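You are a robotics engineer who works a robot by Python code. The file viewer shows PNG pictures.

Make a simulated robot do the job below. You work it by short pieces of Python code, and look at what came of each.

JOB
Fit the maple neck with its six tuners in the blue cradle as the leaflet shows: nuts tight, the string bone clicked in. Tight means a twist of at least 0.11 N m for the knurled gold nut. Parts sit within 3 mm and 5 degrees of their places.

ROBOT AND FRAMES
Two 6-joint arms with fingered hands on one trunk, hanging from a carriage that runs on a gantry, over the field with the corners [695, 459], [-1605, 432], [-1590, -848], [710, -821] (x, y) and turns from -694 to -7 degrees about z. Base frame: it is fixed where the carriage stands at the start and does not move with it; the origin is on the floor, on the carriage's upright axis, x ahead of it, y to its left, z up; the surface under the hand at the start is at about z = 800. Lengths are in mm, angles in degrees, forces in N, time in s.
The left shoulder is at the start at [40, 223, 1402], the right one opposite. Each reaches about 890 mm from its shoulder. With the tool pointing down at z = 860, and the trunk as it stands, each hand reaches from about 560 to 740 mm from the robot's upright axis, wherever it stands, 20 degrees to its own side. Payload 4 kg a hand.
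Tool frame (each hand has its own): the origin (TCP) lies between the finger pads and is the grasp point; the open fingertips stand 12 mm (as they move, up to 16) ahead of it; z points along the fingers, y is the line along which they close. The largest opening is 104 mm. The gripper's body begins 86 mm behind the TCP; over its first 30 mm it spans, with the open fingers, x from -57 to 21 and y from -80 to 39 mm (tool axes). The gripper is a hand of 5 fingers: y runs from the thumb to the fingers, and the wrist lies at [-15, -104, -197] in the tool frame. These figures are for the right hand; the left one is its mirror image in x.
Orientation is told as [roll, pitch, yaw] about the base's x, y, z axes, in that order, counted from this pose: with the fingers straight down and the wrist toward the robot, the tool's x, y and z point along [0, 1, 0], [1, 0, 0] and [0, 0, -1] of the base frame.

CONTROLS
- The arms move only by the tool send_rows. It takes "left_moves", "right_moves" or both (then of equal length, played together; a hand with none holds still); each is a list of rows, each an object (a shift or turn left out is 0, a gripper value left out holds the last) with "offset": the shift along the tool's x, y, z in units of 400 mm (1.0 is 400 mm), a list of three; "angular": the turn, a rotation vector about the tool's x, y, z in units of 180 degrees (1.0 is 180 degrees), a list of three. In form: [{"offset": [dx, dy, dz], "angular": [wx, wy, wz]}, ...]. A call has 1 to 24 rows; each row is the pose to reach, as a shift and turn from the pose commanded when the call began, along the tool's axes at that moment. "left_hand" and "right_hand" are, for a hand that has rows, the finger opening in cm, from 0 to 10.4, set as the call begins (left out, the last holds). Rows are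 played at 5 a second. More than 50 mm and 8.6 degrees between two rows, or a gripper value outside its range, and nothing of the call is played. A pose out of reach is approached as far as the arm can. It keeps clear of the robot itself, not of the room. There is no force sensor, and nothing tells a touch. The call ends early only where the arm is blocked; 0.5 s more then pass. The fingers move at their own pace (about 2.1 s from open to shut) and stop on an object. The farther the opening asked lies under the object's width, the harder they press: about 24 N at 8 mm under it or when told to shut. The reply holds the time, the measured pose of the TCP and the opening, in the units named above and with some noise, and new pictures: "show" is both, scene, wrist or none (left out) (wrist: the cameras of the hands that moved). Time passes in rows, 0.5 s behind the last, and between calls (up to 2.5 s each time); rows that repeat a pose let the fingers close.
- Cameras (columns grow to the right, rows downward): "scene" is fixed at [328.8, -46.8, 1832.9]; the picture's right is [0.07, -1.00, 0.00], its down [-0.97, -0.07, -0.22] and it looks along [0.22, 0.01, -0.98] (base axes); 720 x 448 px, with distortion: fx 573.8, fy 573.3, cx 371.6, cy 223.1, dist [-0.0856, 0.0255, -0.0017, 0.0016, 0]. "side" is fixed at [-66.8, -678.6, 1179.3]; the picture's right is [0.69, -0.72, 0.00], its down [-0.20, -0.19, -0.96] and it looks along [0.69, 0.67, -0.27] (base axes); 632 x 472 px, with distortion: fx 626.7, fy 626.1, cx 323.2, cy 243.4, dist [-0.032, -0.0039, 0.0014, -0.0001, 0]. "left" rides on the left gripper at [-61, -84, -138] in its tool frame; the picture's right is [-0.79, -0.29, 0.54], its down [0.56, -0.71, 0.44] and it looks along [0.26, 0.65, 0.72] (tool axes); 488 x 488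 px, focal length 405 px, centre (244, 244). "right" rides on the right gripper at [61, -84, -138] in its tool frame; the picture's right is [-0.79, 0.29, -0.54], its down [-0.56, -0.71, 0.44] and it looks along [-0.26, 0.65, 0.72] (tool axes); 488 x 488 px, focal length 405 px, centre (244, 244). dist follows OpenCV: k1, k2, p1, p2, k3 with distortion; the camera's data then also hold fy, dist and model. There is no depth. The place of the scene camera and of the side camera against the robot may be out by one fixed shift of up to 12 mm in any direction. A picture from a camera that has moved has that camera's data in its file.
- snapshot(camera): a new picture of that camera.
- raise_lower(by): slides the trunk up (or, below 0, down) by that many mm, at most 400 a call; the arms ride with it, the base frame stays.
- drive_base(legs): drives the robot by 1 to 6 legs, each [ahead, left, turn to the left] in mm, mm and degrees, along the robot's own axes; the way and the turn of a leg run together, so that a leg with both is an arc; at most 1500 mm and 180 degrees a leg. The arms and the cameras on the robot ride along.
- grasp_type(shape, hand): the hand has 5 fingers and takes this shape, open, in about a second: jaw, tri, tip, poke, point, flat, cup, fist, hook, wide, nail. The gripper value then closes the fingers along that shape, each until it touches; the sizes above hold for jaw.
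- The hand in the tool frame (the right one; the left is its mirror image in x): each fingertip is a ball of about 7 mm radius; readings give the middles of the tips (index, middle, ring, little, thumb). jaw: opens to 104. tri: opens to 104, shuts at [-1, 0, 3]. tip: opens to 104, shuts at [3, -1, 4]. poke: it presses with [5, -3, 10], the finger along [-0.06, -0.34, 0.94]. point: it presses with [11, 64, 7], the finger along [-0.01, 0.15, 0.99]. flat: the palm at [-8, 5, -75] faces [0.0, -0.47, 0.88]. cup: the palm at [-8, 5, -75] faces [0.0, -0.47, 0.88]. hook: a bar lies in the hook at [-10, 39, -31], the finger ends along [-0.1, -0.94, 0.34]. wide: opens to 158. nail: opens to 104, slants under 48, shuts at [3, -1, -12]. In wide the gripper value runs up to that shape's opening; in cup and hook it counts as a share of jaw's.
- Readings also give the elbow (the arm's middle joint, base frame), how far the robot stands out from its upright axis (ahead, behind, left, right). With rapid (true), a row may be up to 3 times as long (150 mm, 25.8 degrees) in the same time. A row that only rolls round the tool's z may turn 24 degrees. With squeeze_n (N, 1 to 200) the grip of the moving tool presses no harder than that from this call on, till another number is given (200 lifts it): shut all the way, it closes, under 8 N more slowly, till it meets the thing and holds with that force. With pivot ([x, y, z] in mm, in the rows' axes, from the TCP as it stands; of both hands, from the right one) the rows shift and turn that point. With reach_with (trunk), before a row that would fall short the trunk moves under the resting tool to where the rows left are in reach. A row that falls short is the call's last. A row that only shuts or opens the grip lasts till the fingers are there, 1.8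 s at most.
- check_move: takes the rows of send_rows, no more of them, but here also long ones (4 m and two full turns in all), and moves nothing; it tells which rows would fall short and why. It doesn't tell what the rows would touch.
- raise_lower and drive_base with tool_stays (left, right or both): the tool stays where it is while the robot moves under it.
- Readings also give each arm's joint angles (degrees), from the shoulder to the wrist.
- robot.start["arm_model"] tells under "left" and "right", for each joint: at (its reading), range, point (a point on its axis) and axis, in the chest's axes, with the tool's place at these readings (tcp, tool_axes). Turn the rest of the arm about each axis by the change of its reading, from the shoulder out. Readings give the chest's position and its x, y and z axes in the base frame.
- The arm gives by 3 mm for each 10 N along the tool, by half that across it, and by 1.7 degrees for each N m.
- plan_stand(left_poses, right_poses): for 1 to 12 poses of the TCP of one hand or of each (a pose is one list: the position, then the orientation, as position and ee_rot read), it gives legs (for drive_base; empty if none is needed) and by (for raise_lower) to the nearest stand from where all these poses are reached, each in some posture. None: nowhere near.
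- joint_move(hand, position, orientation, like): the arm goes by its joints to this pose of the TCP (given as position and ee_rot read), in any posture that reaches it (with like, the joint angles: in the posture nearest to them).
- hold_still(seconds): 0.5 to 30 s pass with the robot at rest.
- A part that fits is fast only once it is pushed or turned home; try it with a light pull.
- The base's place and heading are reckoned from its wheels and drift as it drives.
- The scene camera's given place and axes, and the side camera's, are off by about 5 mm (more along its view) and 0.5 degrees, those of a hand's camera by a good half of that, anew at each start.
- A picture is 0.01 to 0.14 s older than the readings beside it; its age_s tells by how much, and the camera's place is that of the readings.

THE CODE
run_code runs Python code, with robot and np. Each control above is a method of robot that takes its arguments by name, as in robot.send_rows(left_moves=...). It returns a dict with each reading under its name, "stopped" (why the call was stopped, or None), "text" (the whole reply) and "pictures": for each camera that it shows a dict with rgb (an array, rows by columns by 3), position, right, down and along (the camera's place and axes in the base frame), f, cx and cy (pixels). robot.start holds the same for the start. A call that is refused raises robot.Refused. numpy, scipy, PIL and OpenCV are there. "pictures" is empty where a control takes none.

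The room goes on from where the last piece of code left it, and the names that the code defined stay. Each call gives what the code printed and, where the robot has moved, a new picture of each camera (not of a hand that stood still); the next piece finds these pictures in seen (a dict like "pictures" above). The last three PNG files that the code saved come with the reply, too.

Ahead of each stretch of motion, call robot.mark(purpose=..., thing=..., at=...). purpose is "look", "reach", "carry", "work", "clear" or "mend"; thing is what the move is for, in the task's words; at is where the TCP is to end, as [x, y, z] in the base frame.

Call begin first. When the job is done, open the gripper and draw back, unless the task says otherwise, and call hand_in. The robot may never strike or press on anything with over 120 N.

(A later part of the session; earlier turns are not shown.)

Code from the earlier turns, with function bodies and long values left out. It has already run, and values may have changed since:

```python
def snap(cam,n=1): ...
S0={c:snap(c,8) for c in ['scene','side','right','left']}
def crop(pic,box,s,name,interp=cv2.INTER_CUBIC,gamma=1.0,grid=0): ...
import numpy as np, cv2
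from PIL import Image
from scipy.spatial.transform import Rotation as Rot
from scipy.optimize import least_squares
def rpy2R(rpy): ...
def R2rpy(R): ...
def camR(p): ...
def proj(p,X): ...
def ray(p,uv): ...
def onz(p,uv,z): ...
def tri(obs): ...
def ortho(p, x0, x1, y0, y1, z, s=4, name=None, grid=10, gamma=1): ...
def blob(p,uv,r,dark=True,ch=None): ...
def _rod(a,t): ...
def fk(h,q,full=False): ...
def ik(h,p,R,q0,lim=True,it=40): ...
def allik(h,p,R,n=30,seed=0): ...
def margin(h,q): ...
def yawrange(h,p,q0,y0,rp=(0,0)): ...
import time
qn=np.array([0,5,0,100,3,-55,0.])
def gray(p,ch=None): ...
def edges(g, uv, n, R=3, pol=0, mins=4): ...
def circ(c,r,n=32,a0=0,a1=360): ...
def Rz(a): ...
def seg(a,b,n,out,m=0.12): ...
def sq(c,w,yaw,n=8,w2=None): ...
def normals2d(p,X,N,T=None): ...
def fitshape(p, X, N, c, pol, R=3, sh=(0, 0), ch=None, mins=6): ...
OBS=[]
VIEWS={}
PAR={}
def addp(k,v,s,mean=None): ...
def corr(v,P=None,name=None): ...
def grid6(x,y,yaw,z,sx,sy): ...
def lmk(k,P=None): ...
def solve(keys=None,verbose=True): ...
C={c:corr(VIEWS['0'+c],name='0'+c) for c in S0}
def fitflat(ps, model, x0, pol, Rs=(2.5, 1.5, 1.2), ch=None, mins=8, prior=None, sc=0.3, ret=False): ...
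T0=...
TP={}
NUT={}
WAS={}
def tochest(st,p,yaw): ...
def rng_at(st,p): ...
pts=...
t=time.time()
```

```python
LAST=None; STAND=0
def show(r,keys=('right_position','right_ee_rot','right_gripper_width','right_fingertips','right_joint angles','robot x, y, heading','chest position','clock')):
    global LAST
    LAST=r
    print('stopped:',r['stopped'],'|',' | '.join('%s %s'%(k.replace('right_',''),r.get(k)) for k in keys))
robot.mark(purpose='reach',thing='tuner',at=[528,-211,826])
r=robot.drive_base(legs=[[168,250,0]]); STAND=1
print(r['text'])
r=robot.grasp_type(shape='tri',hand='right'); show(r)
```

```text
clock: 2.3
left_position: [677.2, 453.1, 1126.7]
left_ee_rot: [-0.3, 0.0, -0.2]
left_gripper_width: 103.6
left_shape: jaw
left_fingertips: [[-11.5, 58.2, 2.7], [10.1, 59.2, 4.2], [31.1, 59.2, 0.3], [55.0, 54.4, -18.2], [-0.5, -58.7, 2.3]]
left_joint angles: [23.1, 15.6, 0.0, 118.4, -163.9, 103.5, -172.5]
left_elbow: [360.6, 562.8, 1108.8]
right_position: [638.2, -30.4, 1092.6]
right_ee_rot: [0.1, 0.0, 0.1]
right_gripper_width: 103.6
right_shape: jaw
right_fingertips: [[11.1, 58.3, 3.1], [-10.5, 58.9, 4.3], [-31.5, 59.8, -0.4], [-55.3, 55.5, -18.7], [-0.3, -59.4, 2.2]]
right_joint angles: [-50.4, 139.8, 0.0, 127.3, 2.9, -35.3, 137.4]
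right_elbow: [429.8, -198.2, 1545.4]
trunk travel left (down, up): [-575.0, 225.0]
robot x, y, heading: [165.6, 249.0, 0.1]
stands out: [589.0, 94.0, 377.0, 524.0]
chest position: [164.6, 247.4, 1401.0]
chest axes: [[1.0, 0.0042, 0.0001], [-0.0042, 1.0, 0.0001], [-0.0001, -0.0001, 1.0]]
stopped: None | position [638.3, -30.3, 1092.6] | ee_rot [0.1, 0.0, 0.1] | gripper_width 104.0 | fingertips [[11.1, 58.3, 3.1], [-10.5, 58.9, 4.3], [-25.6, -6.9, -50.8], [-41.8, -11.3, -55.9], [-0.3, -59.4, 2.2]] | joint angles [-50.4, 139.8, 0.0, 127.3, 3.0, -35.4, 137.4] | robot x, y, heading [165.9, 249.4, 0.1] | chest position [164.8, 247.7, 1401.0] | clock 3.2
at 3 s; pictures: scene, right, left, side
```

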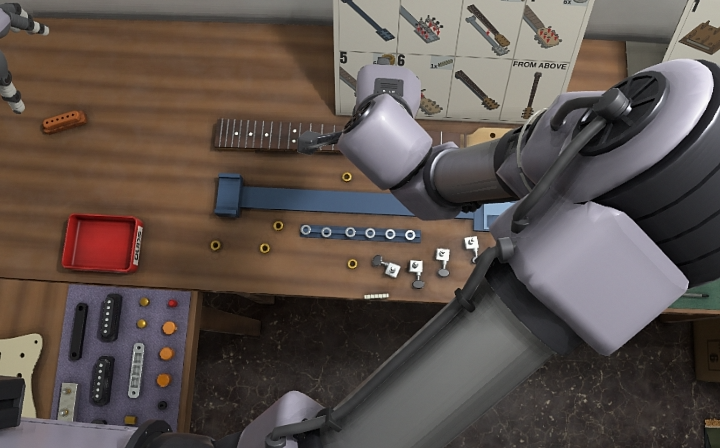

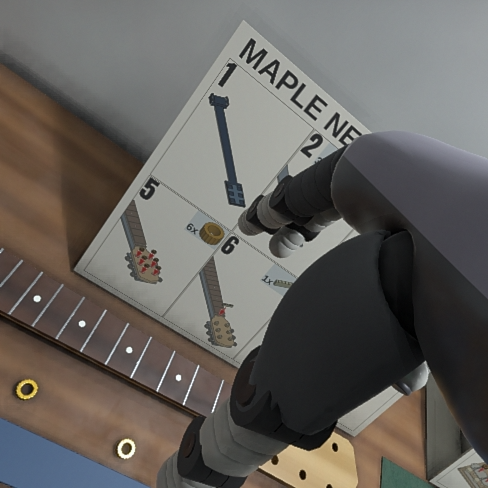

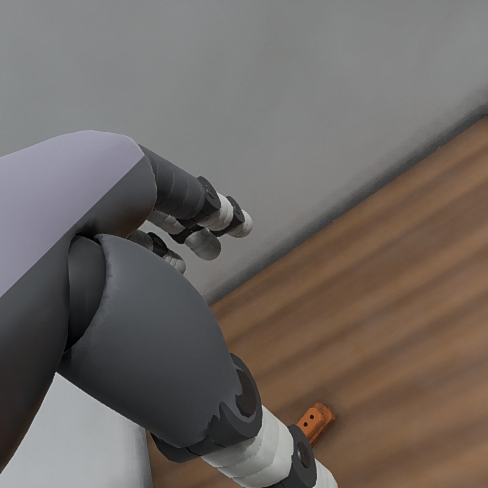

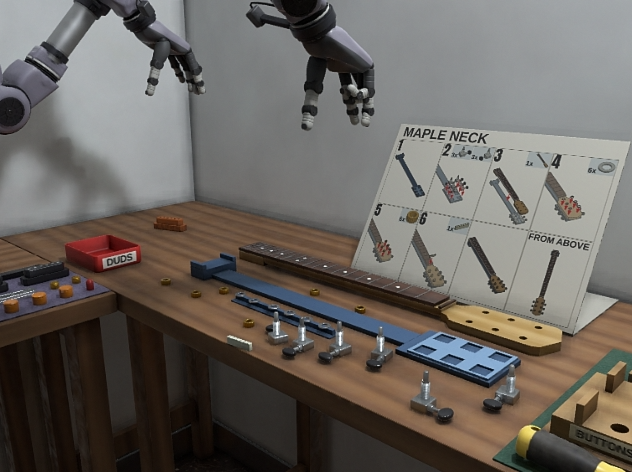

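```python
def chestT(r=None):
    r=LAST if r is None else r
    return np.array(r['chest position']),np.array(r['chest axes']).T
def ikw(p,rpy,q0=None,h='right'):
    c,A=chestT(); return ik(h,A.T@(np.array(p,float)-c),A.T@rpy2R(rpy),qn if q0 is None else q0)
q0=np.array(LAST['right_joint angles']); q1,ok=ikw([475,-80,960],[0,0,10]); print(q1,ok)
c,A=chestT()
for s in np.linspace(0,1,11):
    p,R,_,Pp=fk('right',q0+(q1-q0)*s,True); print(round(s,1),A@p+c,R2rpy(A@R),'elbow',A@Pp[2]+c)
S1={c:snap(c,6) for c in ['right','side','scene']}
crop(S1['side'],(400,120,520,220),9,'a.png')
crop(S1['right'],(170,200,330,360),6,'b.png')
```

```text
[-36.66  34.67   0.   135.73  17.03 -57.46  17.03] True
0.0 [ 638.47  -29.49 1090.58] [-0.06 -0.    0.18] elbow [ 428.42 -196.29 1545.22]
0.1 [ 632.09  -63.94 1090.49] [-1.23 -1.51 -0.16] elbow [ 391.15 -240.67 1521.04]
0.2 [ 620.38  -94.5  1085.63] [-2.42 -2.42 -0.48] elbow [ 349.75 -276.13 1490.23]
0.3 [ 604.27 -119.67 1076.28] [-3.5  -2.74 -0.67] elbow [ 305.89 -301.47 1453.68]
0.4 [ 584.92 -138.18 1062.99] [-4.32 -2.54 -0.61] elbow [ 261.29 -315.84 1412.53]
0.5 [ 563.64 -149.02 1046.6 ] [-4.78 -1.93 -0.2 ] elbow [ 217.63 -318.77 1368.17]
0.6 [ 541.82 -151.57 1028.16] [-4.77 -1.08  0.68] elbow [ 176.48 -310.15 1322.15]
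0.7 [ 520.84 -145.59 1008.91] [-4.26 -0.2   2.11] elbow [ 139.25 -290.26 1276.18]
0.8 [ 501.99 -131.23  990.21] [-3.23  0.45  4.16] elbow [ 107.14 -259.79 1232.  ]
0.9 [ 486.41 -109.06  973.45] [-1.76  0.6   6.81] elbow [  81.11 -219.75 1191.38]
1.0 [475.01 -80.01 960.  ] [ 0. -0. 10.] elbow [  61.81 -171.48 1155.96]
at 3 s; pictures: a.png, b.png
```

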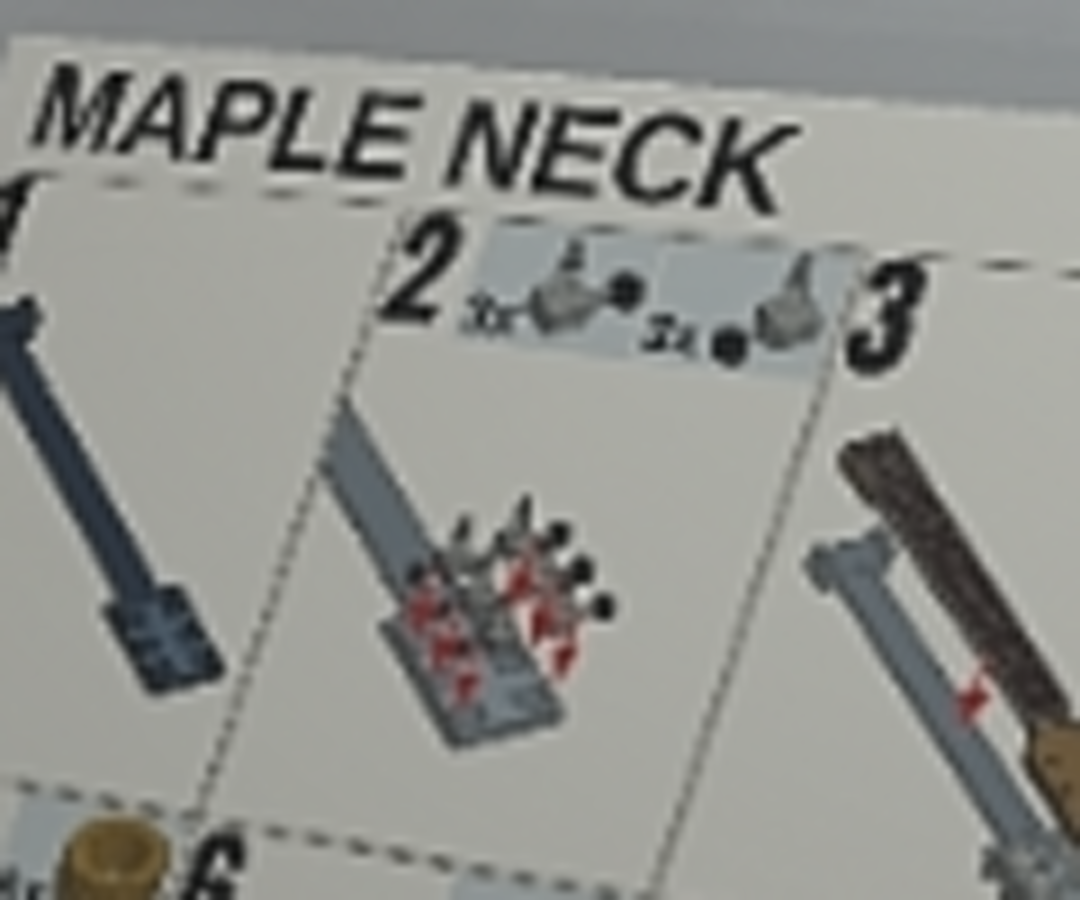

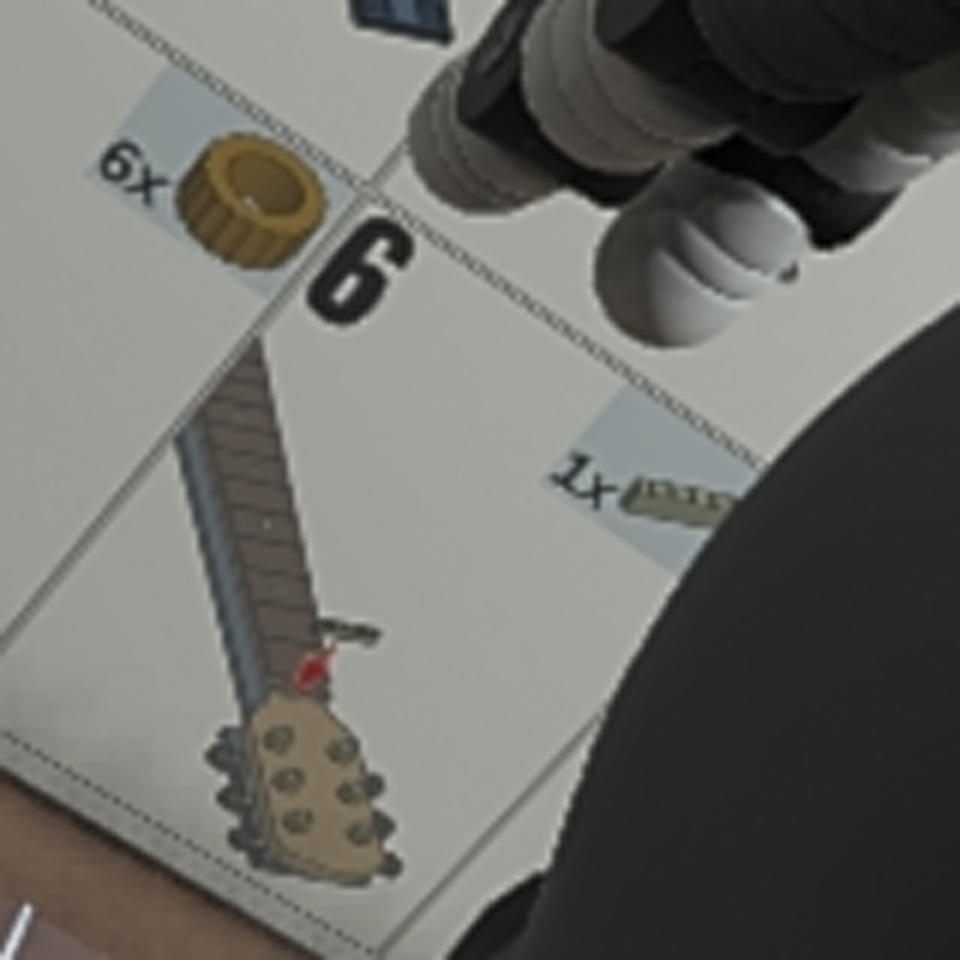

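```python
tgt=[470,-76,915]; q1,ok=ikw(tgt,[0,0,10]); print(q1,ok)
robot.mark(purpose='reach',thing='tuner',at=[470,-76,826])
r=robot.joint_move(hand='right',position=tgt,orientation=[0,0,10],like=[float(v) for v in q1]); show(r)
```

```text
[-35.14  25.53   0.   129.15  16.18 -54.35   7.43] True
stopped: None | position [470.7, -77.0, 916.0] | ee_rot [0.0, 0.1, 10.1] | gripper_width 104.0 | fingertips [[11.1, 58.3, 3.1], [-10.5, 58.9, 4.3], [-25.8, -6.6, -55.1], [-41.6, -9.9, -62.7], [-0.4, -59.6, 1.8]] | joint angles [-35.1, 25.2, 0.0, 129.1, 16.1, -54.5, 7.1] | robot x, y, heading [165.9, 249.3, 0.1] | chest position [164.8, 247.5, 1401.0] | clock 7.4
at 7 s; pictures: scene, right, side
```

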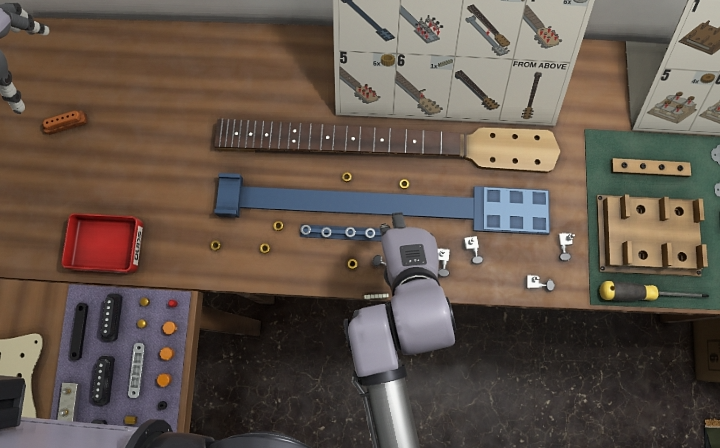

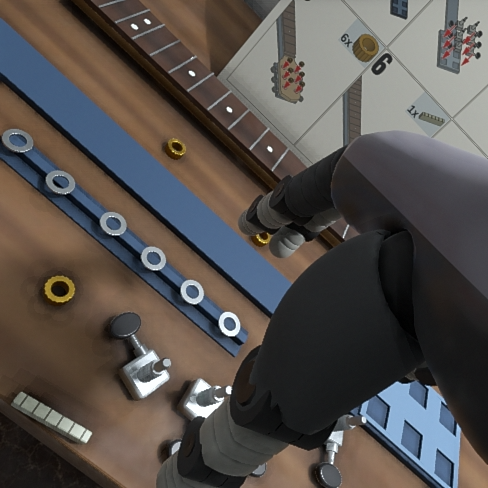

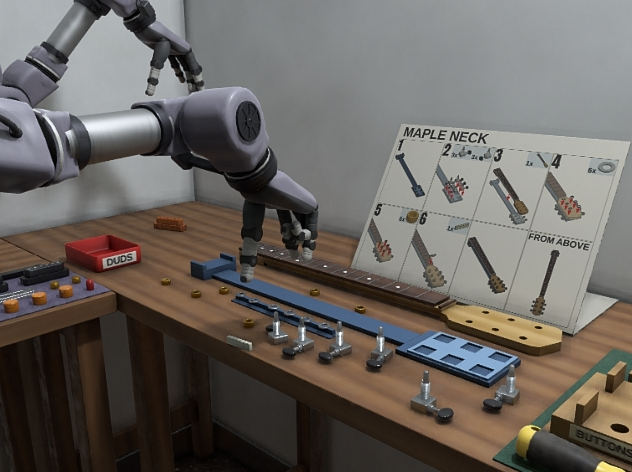

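```python
lib5=r'''
GONE=set()
def lmk(k,P=None):
    P=PAR if P is None else P
    if k[0]=='p': return grid6(*P['cr'],*P['sp'])[int(k[1])]
    if k[0]=='h': return grid6(*P['nk'],*P['sp'])[int(k[1])]
    if k[0]=='d':
        i=int(k[1]); n=P['nk']; return Rz(n[2])@[{3:1,4:-1}.get(i,0)*P['dz'][1],P['dy'][i],0]+[n[0],n[1],n[3]+P['dz'][0]]
    if k[0]=='w': return np.r_[P[k],P['wz']]
    return P[k]
def allk(): return [k for k in ['p%d'%i for i in range(6)]+['h%d'%i for i in range(6)]+['d%d'%i for i in range(9)]+['w%d'%i for i in range(6)] if k not in GONE]
def meas(q,k,R=3,sh=(0,0)):
    v=lmk(k); c=(v-q['position'])@camR(q)
    if c[2]<60: return None
    uv=proj(q,v)[0]; H,W=q['rgb'].shape[:2]
    if not(5<uv[0]<W-5 and 5<uv[1]<H-5): return None
    ppm=q['f']/c[2]
    if k[0]=='p': X,N=sq(v,23,PAR['cr'][2],8,24); pol=1; tol=0.6
    elif k[0]=='h': X,N=circ(v,5.0); pol=1; tol=0.7
    elif k[0]=='d': X,N=circ(v,3.0); pol=-1; tol=0.7; R=min(R,max(1.5,2.5*ppm))
    elif k[0]=='w':
        X,N=circ(v,5.2); pol=1; tol=0.7; R=min(R,max(1.5,3*ppm))
    f=fitshape(q,X,N,v,pol,R,sh)
    if f is None or f[2]<0.75 or abs(f[1])>tol: return None
    return f
def addview(name,pic,cam,stand=None,R=3,sh=(0,0),keys=None,show=True,sig=(.4,.08)):
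    global OBS
    VIEWS[name]=dict(pic,cam=cam,stand=STAND if stand is None else stand)
    if cam in('right','left') and 'n_'+name not in PAR: addp('n_'+name,[0]*6,[sig[0]]*3+[sig[1]]*3)
    q=corr(VIEWS[name],name=name); OBS=[o for o in OBS if o[0]!=name]; s=[]
    for k in (keys or allk()):
        f=meas(q,k,R,sh)
        if f is not None:
            OBS.append((name,k,f[0],0.3 if k[0]=='w' else 0.15)); s.append('%s%s'%(k,np.round(f[0]-proj(q,lmk(k))[0],1)))
    if show: print(name,' '.join(s))
def V(name): return corr(VIEWS[name],name=name)
def draw(q,polys,box,s,name,gamma=1.0,grid=0):
    a=crop(q,box,s,None,gamma=gamma,grid=grid)
    for X,col in polys:
        uv=(proj(q,X)-box[:2]+.5)*s-.5
        for u in uv: cv2.circle(a,(int(round(u[0]*4)),int(round(u[1]*4))),4,col,-1,cv2.LINE_AA,2)
    if name: Image.fromarray(a).save(name)
    return a
'''
open('lib5.py','w').write(lib5); exec(lib5)
for i in range(6): addp('w%d'%i,WAS[i][:2],5)
addp('wz',[812],5); addp('stand0',[0,0,0],[4,4,.3])
for i in range(6): OBS.append(('0scene','w%d'%i,proj(C['scene'],[WAS[i][0],WAS[i][1],812])[0],0.15))
S2={c:snap(c,5) for c in ['right','scene']}
q=corr(dict(S2['right'],cam='right',stand=1))
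draw(q,[(circ(lmk(k),5)[0],(255,0,0)) for k in allk()],(0,0,488,488),2.5,'a.png')
q=corr(dict(S1['right'],cam='right',stand=1))
draw(q,[(circ(lmk(k),5)[0],(255,0,0)) for k in allk()],(0,244,488,488),2.5,'b.png')
```

```text
at 7 s; pictures: a.png, b.png
```

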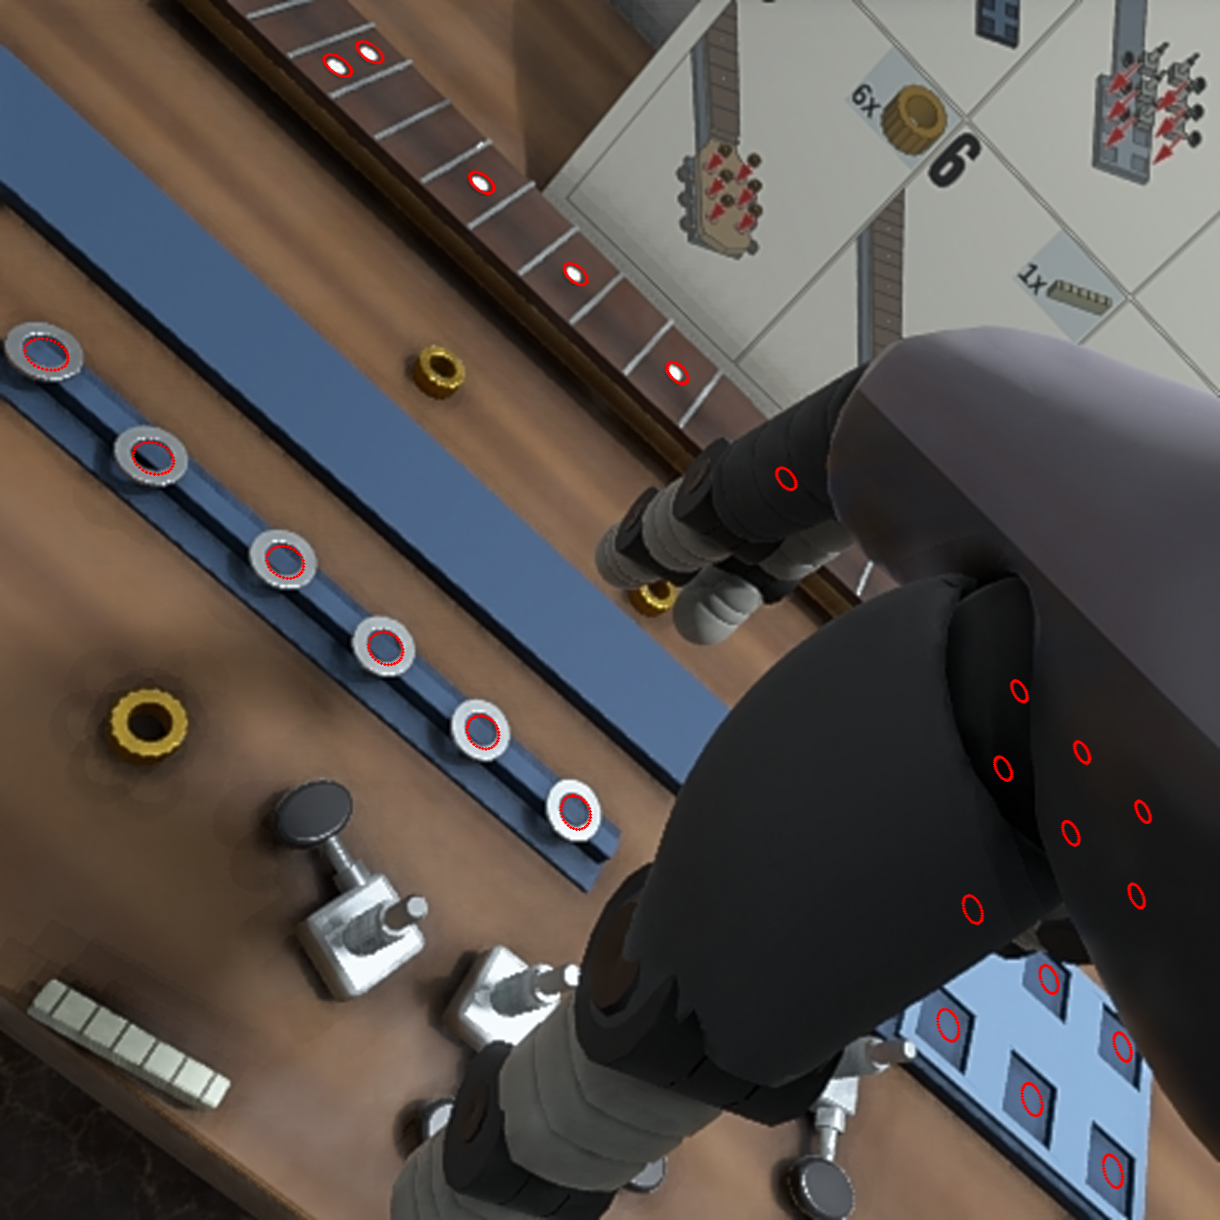

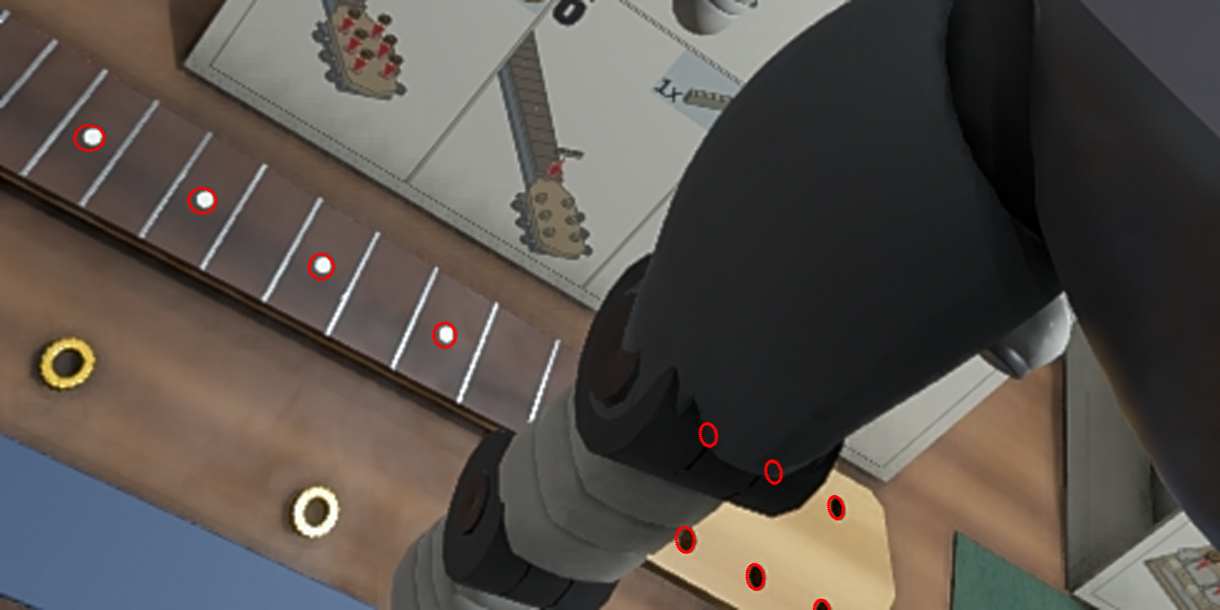

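```python
addview('1a',S1['right'],'right'); addview('1b',S2['right'],'right')
solve()
q=V('1b')
def tuner_model(x,y,a,hand,zb=800.4,off=2.0):
    # x,y: post; a: direction of the button; hand=+1: shaft offset to the left of that direction
    R=Rz(a); c=np.array([x,y,zb]); bc=c+R@[0,hand*off,0]
    return [(sq(bc+[0,0,11],20,a,10,22)[0],(255,0,0)),(circ(c+[0,0,11],4.7,16)[0],(0,255,0)),(circ(c+[0,0,31],4.7,16)[0],(0,255,0)),(circ(c+[0,0,44],2.75,16)[0],(0,255,255))]
HAND={'T1':-1,'T2':1,'T3':1,'T4':1,'T5':-1,'T6':-1}
crop(q,(100,300,240,430),9,'a.png',grid=10)
crop(q,(0,380,110,460),10,'b.png',grid=10)
print(tri([(q,(166.3,363)),(V('0side'),(275.7,312))]))
```

```text
1a h2[0.7 0.3] h3[0.8 0.3] h4[0.6 0.1] d5[ 1.5 -0.5] d6[ 1.2 -0.4] d7[ 0.8 -0.5] d8[ 0.6 -0.2]
1b p2[-0.6 -0.1] p3[-0.8 -0.3] p4[-0.7 -0.3] p5[-0.6 -0.2] d3[-0.6  0.7] d4[-0.6  0.6] d5[-0.8  0.4] d6[-0.9  0.1] d7[-1.1 -0. ] w0[-0.5 -1.1] w1[-0.7 -1.2] w2[-0.5 -1.1] w3[-0.6 -1.3] w4[-0.4 -1.3] w5[-0.6 -1.4]
0scene 27 rms px 0.07 max p2 0.25
0side 21 rms px 0.08 max d8 0.28
0right 13 rms px 0.03 max d8 0.08
0left 7 rms px 0.03 max d3 0.06
1a 7 rms px 0.08 max h3 0.2
1b 15 rms px 0.03 max d6 0.09
cam_scene [-0.21  0.86  2.47  0.15  0.02  0.35] +- [2.48 2.59 2.84 0.17 0.14 0.11]
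cam_side [ 0.26  0.25 -0.52 -0.23  0.19  0.16] +- [2.37 2.49 3.08 0.09 0.12 0.09]
cam_right [ 0.72  1.5  -2.45  0.08 -0.02  0.04] +- [1.29 1.25 1.59 0.09 0.1  0.09]
cam_left [-0.76 -0.23  2.13  0.04 -0.11  0.02] +- [1.48 1.51 1.83 0.17 0.16 0.13]
shift [-2.65 -0.77 -5.  ] +- [3.08 2.88 2.94]
cr [ 594.51 -294.23    0.62  811.26] +- [1.38 1.24 0.13 1.7 ]
nk [ 711.58 -290.39    0.64  814.13] +- [1.4  1.28 0.12 1.73]
sp [48. 42.] +- [0.02 0.02]
dz [11. 10.] +- [0.27 0.12]
dy [521.04 494.26 464.27 412.2  412.15 350.27 302.72 249.25 189.19] +- [0.69 0.64 0.59 0.48 0.47 0.38 0.33 0.27 0.23]
w0 [ 535.19 -102.31] +- [1.32 1.21]
w1 [534.77 -66.38] +- [1.31 1.2 ]
w2 [534.37 -30.38] +- [1.31 1.2 ]
w3 [533.9    5.55] +- [1.32 1.2 ]
w4 [531.15  48.51] +- [1.33 1.21]
w5 [533.43  86.14] +- [1.34 1.22]
wz [813.02] +- [1.69]
stand0 [ 0.24  0.13 -0.1 ] +- [0.83 0.88 0.1 ]
(array([468.06, -74.01, 844.46]), [array([-0.1,  0.1]), array([ 0., -0.])])
at 7 s; pictures: a.png, b.png
```

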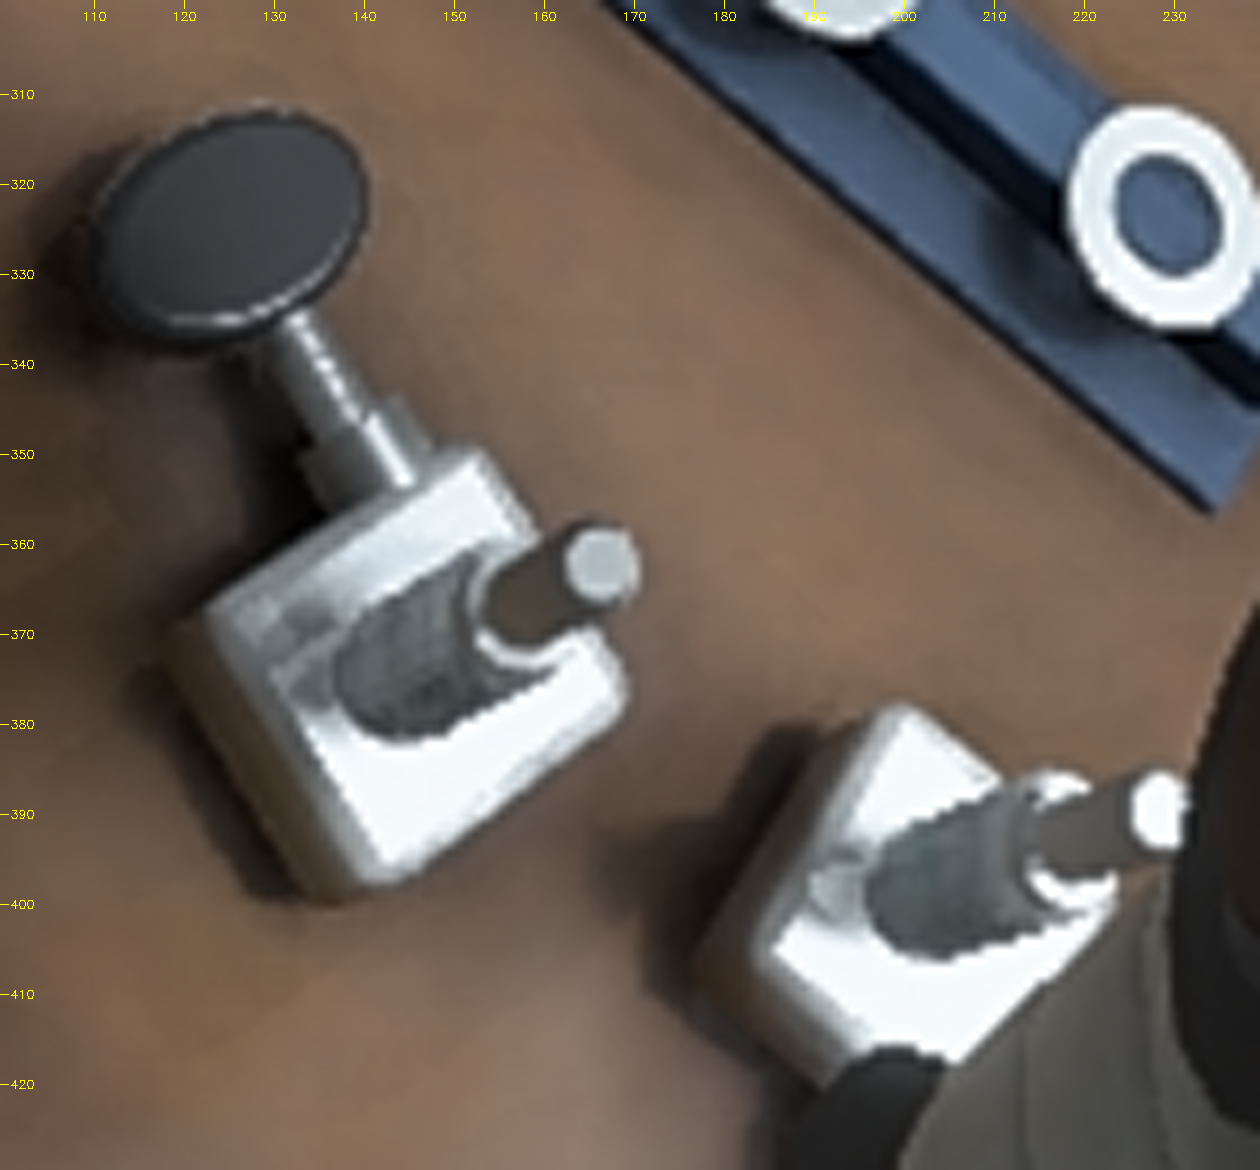

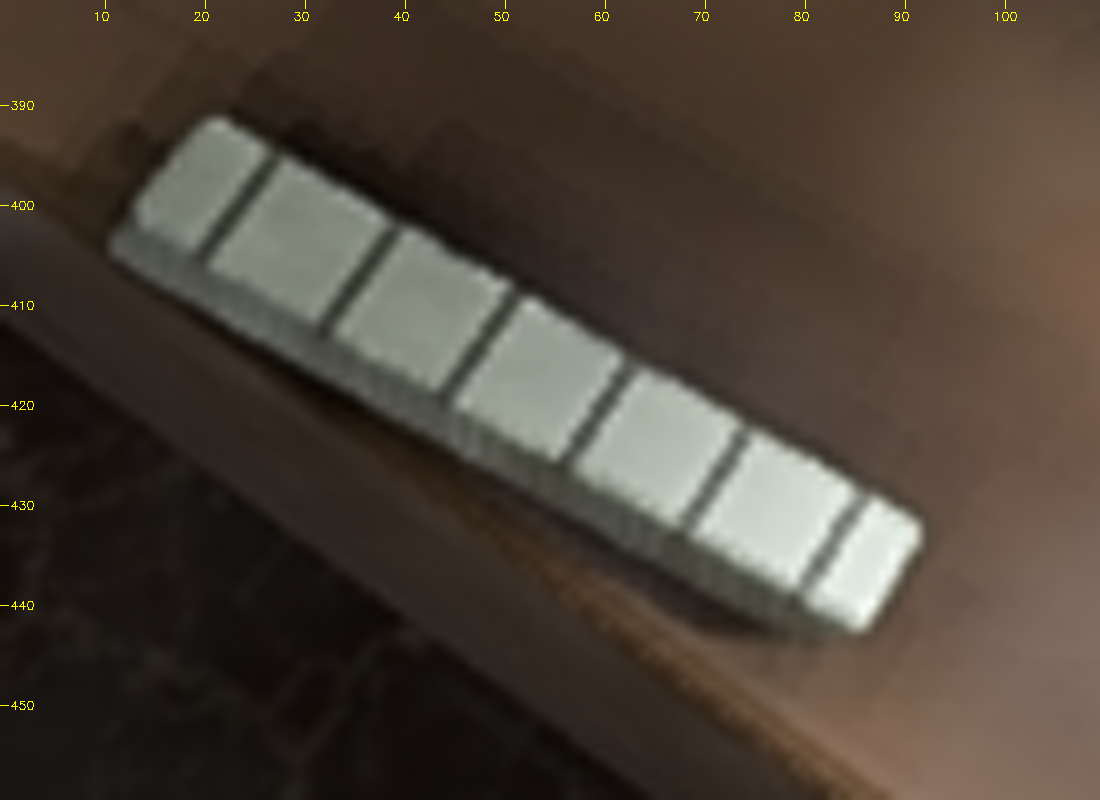

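```python
lib6=r'''
CMD={}
def setcmd(p,rpy): CMD['p']=np.array(p,float); CMD['rpy']=np.array(rpy,float)
def rows_for(poses):
    p0=CMD['p']; Rc=rpy2R(CMD['rpy']); rows=[]
    for w in poses:
        o=Rc.T@(np.array(w[:3])-p0)/400; a=Rot.from_matrix(Rc.T@rpy2R(w[3:])).as_rotvec()/np.pi
        rows.append({'offset':[float(v) for v in o],'angular':[float(v) for v in a]})
    return rows
def W(p,yaw=None,rp=None):
    return np.r_[p,(CMD['rpy'][:2] if rp is None else rp),CMD['rpy'][2] if yaw is None else yaw].astype(float)
def here(): return np.r_[CMD['p'],CMD['rpy']]
def path(wps,step=40,astep=8.2,blend=30,first=None,last=None):
    # smooth path through way points; steps grow from `first` and shrink to `last`
    P=[here()]+[np.array(w,float) for w in wps]; D=[P[0]]
    for i in range(1,len(P)-1):
        a,b,c=P[i-1],P[i],P[i+1]; la=np.linalg.norm((b-a)[:3]); lc=np.linalg.norm((c-b)[:3])
        s=b+(a-b)*min(0.5,blend/max(la,1e-6)); e=b+(c-b)*min(0.5,blend/max(lc,1e-6))
        for t in np.linspace(0,1,12): D.append((1-t)**2*s+2*t*(1-t)*b+t*t*e)
    D.append(P[-1]); E=[D[0]]
    for a,b in zip(D[:-1],D[1:]):
        n=max(1,int(max(np.linalg.norm((b-a)[:3]),np.linalg.norm((b-a)[3:])*3)/1.0))
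        E+=[a+(b-a)*(k+1)/n for k in range(n)]
    E=np.array(E); d=np.diff(E,axis=0); dl=np.linalg.norm(d[:,:3],axis=1); da=np.linalg.norm(d[:,3:],axis=1)
    s=np.cumsum(dl)-dl/2; L=dl.sum(); v=np.full(len(dl),float(step))
    first=step*0.4 if first is None else first; last=step*0.25 if last is None else last
    v=np.minimum(v,np.sqrt(first**2+2*10*np.maximum(0,s-first))); v=np.minimum(v,np.sqrt(last**2+2*7*np.maximum(0,L-s-last)))
    T=np.r_[0,np.cumsum(np.maximum(dl/v,da/astep)+1e-9)]; n=max(1,int(np.ceil(T[-1]-1e-6)))
    tt=np.linspace(0,T[-1],n+1)[1:]
    return np.stack([np.interp(tt,T,E[:,k]) for k in range(6)],1)
def checkpath(poses):
    q=np.array(LAST['right_joint angles']); m=1e9
    for w in poses:
        q,ok=ikw(w[:3],w[3:],q)
        if not ok: return False,w
        m=min(m,margin('right',q))
    return True,round(m,1)
def play(poses,grip=None,verbose=True,**kw):
    global LAST
    poses=[np.array(w,float) for w in poses]
    ok,m=checkpath(poses)
    if not ok and not kw.pop('force',False): raise RuntimeError('model: out of reach at %s'%m)
    kw.pop('force',None)
    nchunk=int(np.ceil(len(poses)/24)); sz=int(np.ceil(len(poses)/nchunk))
    for i in range(0,len(poses),sz):
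        ch=poses[i:i+sz]; a=dict(kw)
        if grip is not None and i==0: a['right_hand']=grip
        r=robot.send_rows(right_moves=rows_for(ch),**a); LAST=r
        setcmd(ch[-1][:3],ch[-1][3:])
        err=np.array(r['right_position'])-CMD['p']
        if r['stopped'] or np.abs(err).max()>8:
            print(r['text']); raise RuntimeError('stopped or short')
    if verbose:
        e=Rot.from_matrix(rpy2R(r['right_ee_rot'])@rpy2R(CMD['rpy']).T).as_rotvec(degrees=True)
        print('t%.1f rows%d cmd'%(r['clock'],len(poses)),here(),'err',err,e,'w',r['right_gripper_width'],'tips',[r['right_fingertips'][i] for i in(0,1,4)],'chest',r['chest position'],'m',m)
    return r
def go(wps,grip=None,step=40,astep=8.2,blend=30,first=None,last=None,**kw):
    return play(path(wps,step,astep,blend,first,last),grip,**kw)
def grip(w,**kw): return play([here()],w,**kw)
def tcpfor(p,yaw,off):
    # TCP place so that the tool point `off` is at p
    return np.array(p,float)-rpy2R([0,0,yaw])@np.array(off,float)
NV=[0]
def look(n=3,add=True,R=3,show=True,**kw):
    NV[0]+=1; name='v%d'%NV[0]; p=snap('right',n)
    p['tcp']=np.array(LAST['right_position']); p['rot']=np.array(LAST['right_ee_rot']); p['cmd']=here()
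    addview(name,p,'right',R=R,show=show,**kw); return name
'''
open('lib6.py','w').write(lib6); exec(lib6)
setcmd([470,-76,915],[0,0,10])
pT=np.array([468.1,-74.0,0])
robot.mark(purpose='reach',thing='tuner',at=[468,-73,826])
r=go([W(tcpfor(pT+[0,0,862],10,[-1.5,0,0]),10)],grip=3.0,step=15)
print(r['right_fingertips'])
v=look(); crop(V(v),(100,200,400,488),4,'a.png',grid=10)
```

```text
t9.1 rows6 cmd [467.84 -72.52 862.     0.     0.    10.  ] err [-0.44  0.12 -0.5 ] [-0.02  0.1  -0.  ] w 33.3 tips [[8.1, 23.8, 3.0], [-9.9, 22.8, 4.0], [-0.8, -24.4, 3.0]] chest [164.8, 247.6, 1401.0] m 15.8
[[8.1, 23.8, 3.0], [-9.9, 22.8, 4.0], [-25.8, -6.6, -55.1], [-41.6, -9.9, -62.7], [-0.8, -24.4, 3.0]]
v1 d5[-0.3 -0.6] d6[-0.2 -0.7] d7[-0.1 -0.7] w2[-0.1 -0. ] w3[-0.2 -0.1] w4[-0.4 -0.1] w5[-0.6 -0. ]
at 9 s; pictures: scene, right, side, a.png
```

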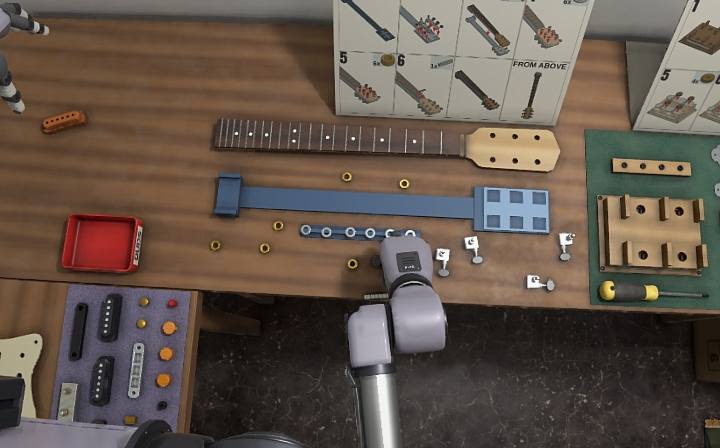

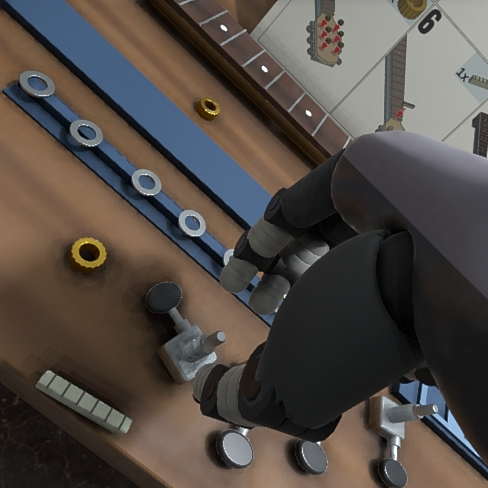

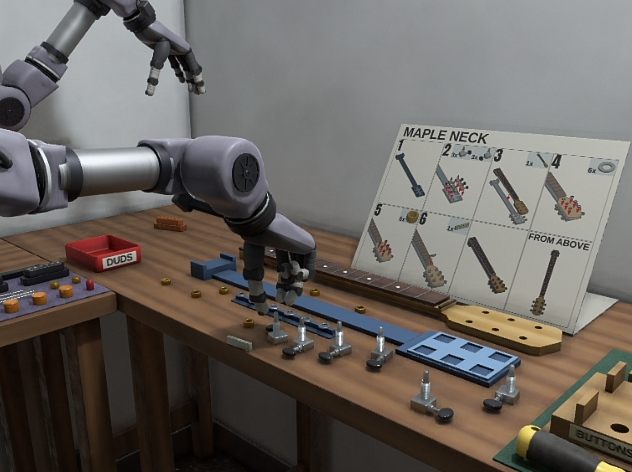

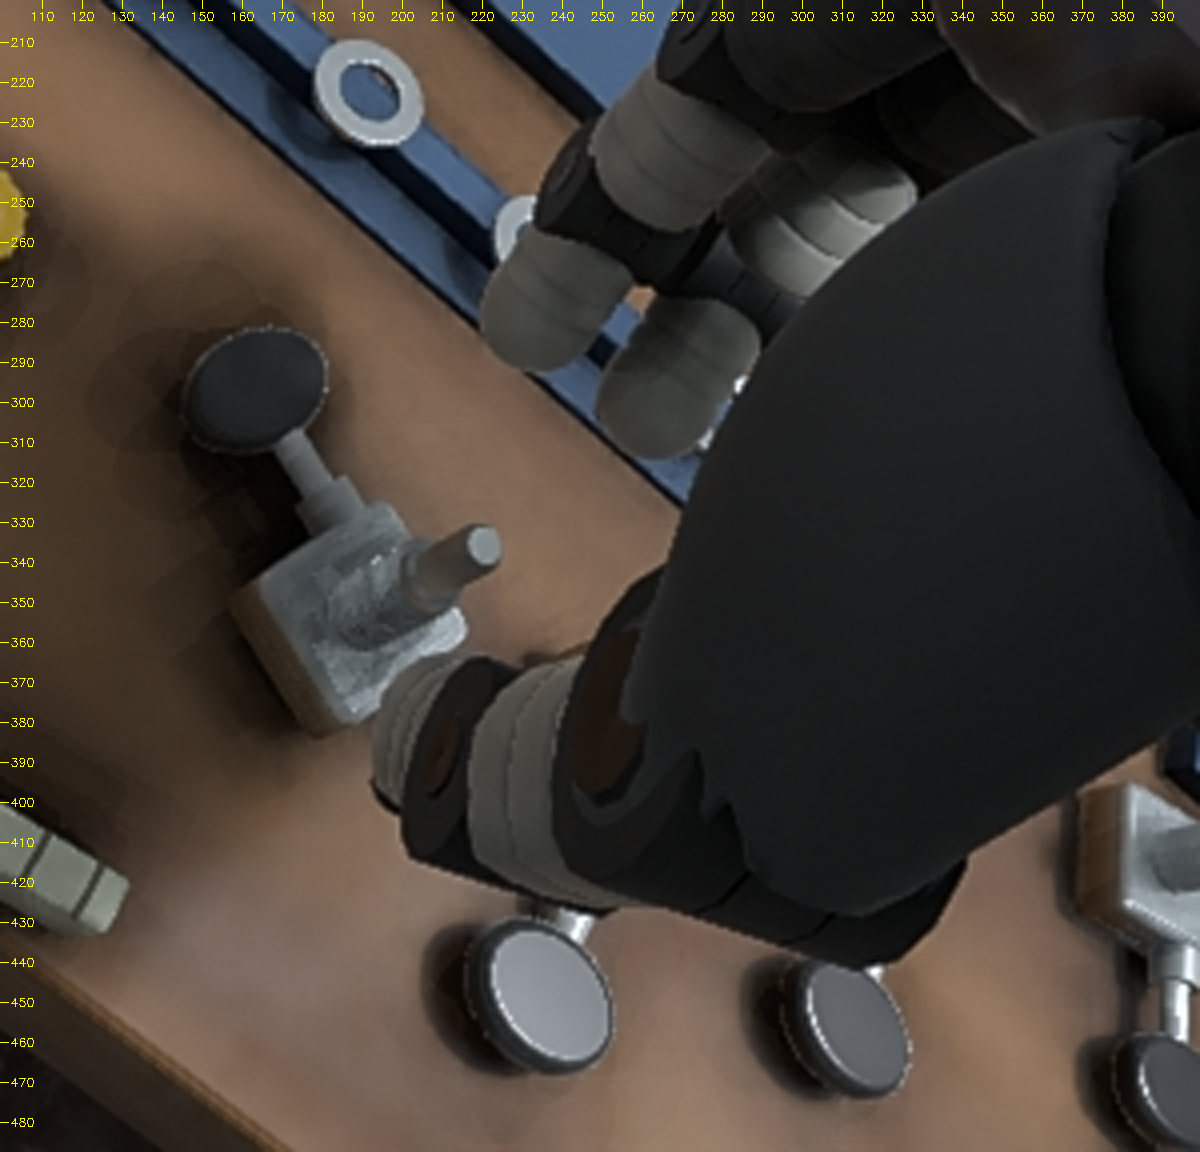

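```python
def toolpt(name,t):
    v=VIEWS[name]; return v['tcp']+rpy2R(v['rot'])@np.array(t,float)
def fitball(q,uv,r,a0,a1):
    g=gray(q); a=np.radians(np.linspace(a0,a1,30)); n=np.stack([np.cos(a),np.sin(a)],1); x=np.r_[uv,r]
    for it in range(3):
        off,ok,b=edges(g,x[:2]+x[2]*n,n,2.5,0,2); A=np.c_[n,np.ones(len(n))][ok]
        d=least_squares(lambda d:A@d-off[ok],np.zeros(3),loss='cauchy',f_scale=.2).x; x=x+d
    return x,ok.sum()
q=V('v1'); vv=VIEWS['v1']
print('mount in tool',rpy2R(vv['rot']).T@(vv['position']-vv['tcp']), rpy2R(vv['rot']).T@camR(vv))
for t,uv in (([8.1,23.8,3.0],(234.3,278)),([-9.9,22.8,4.0],(263,299.5))):
    X=toolpt('v1',t); print(proj(vv,X),proj(corr(vv),X),fitball(q,uv,14.5,45,205),405*7/np.linalg.norm(X-vv['position']))
solve(verbose=False); print(PAR['cam_right'],PAR['cr'],PAR['stand0'])
q=V('v1')
print(tri([(q,(220.2,335.7)),(V('0side'),(275.7,312)),(V('1b'),(166.3,362))]))
draw(q,tuner_model(468.1,-74,70.4,-1),(130,270,250,390),8,'a.png',gamma=0.7)
```

```text
mount in tool [  61.3   -83.56 -137.45] [[-0.79 -0.56 -0.26]
 [ 0.29 -0.7   0.65]
 [-0.54  0.44  0.72]]
[[236.61 277.88]] [[235.31 274.75]] (array([234.02, 277.95,  14.74]), np.int64(29)) 15.355967493423964
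[[265.47 301.1 ]] [[263.85 297.75]] (array([260.41, 303.25,  12.42]), np.int64(30)) 14.86117781770432
[ 0.72  1.53 -2.48  0.06 -0.03  0.05] [ 594.44 -294.18    0.63  811.23] [ 0.24  0.12 -0.07]
(array([468.38, -73.63, 844.29]), [array([0. , 0.1]), array([ 0.1, -0.1]), array([-0.3,  0. ])])
at 9 s; pictures: a.png
```

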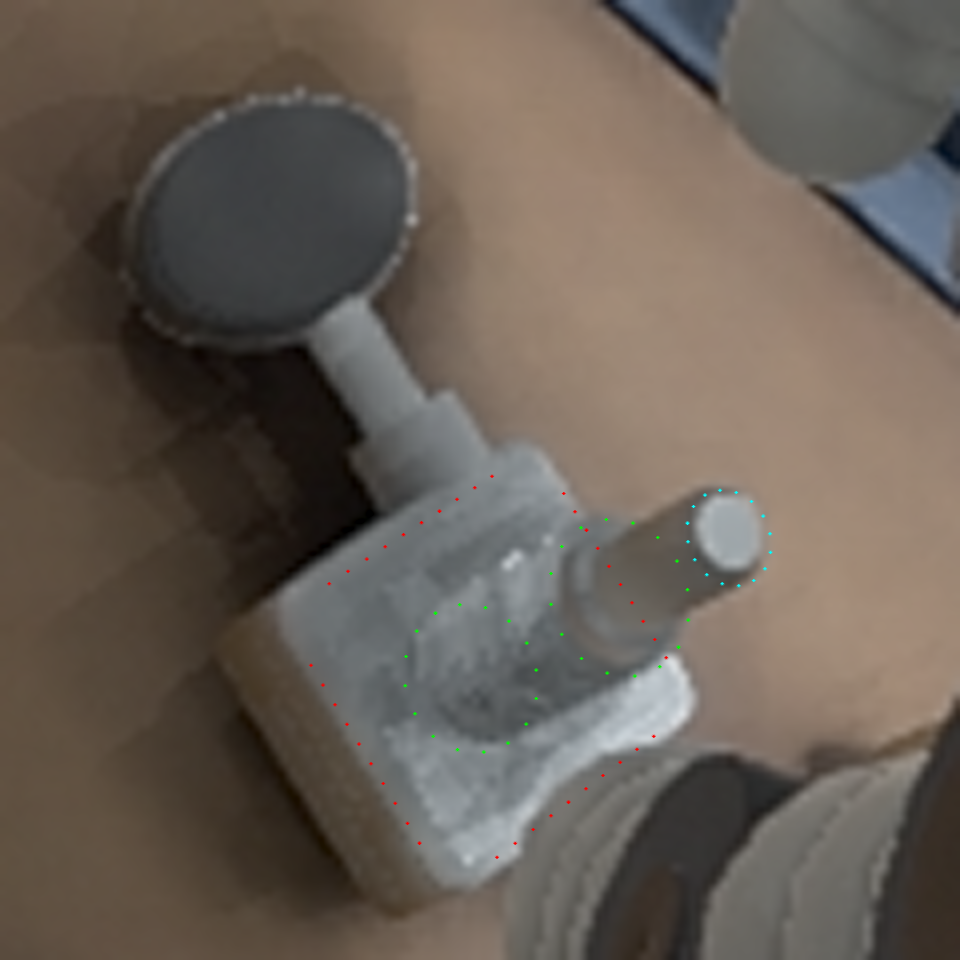

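```python
pT=np.array([468.3,-73.7,0])
r=go([W(tcpfor(pT+[0,0,826],10,[-1.2,0,0]),10)],step=14,last=5)
r=grip(0,squeeze_n=15)
v=look(); q=V(v)
print('mount in tool',rpy2R(VIEWS[v]['rot']).T@(VIEWS[v]['position']-VIEWS[v]['tcp']))
draw(q,tuner_model(468.3,-73.7,70.4,-1),(150,230,310,400),6,'a.png',gamma=0.7,grid=10)
crop(snap('side',3),(235,270,335,360),9,'b.png',gamma=.8)
```

```text
t10.6 rows5 cmd [468.09 -72.52 826.     0.     0.    10.  ] err [-1.49  1.22 -0.9 ] [0. 0. 0.] w 31.1 tips [[7.0, 21.9, 4.2], [-9.9, 22.8, 4.0], [0.5, -23.1, 2.6]] chest [164.8, 247.7, 1401.0] m 24.8
t12.7 rows1 cmd [468.09 -72.52 826.     0.     0.    10.  ] err [-1.69  0.82 -0.8 ] [-0.02  0.1  -0.  ] w 2.2 tips [[6.4, 4.7, 4.3], [-10.1, 5.1, 3.6], [0.1, -10.3, 1.4]] chest [164.8, 247.6, 1401.0] m 30.8
v2 d6[-1.1  0.1] d7[-1.2  0.1] w2[-1.3  0. ] w3[-1.2  0.1] w4[-1.1  0.2] w5[-1.2  0. ]
mount in tool [  62.09  -83.42 -137.55]
at 13 s; pictures: scene, right, side, a.png, b.png
```

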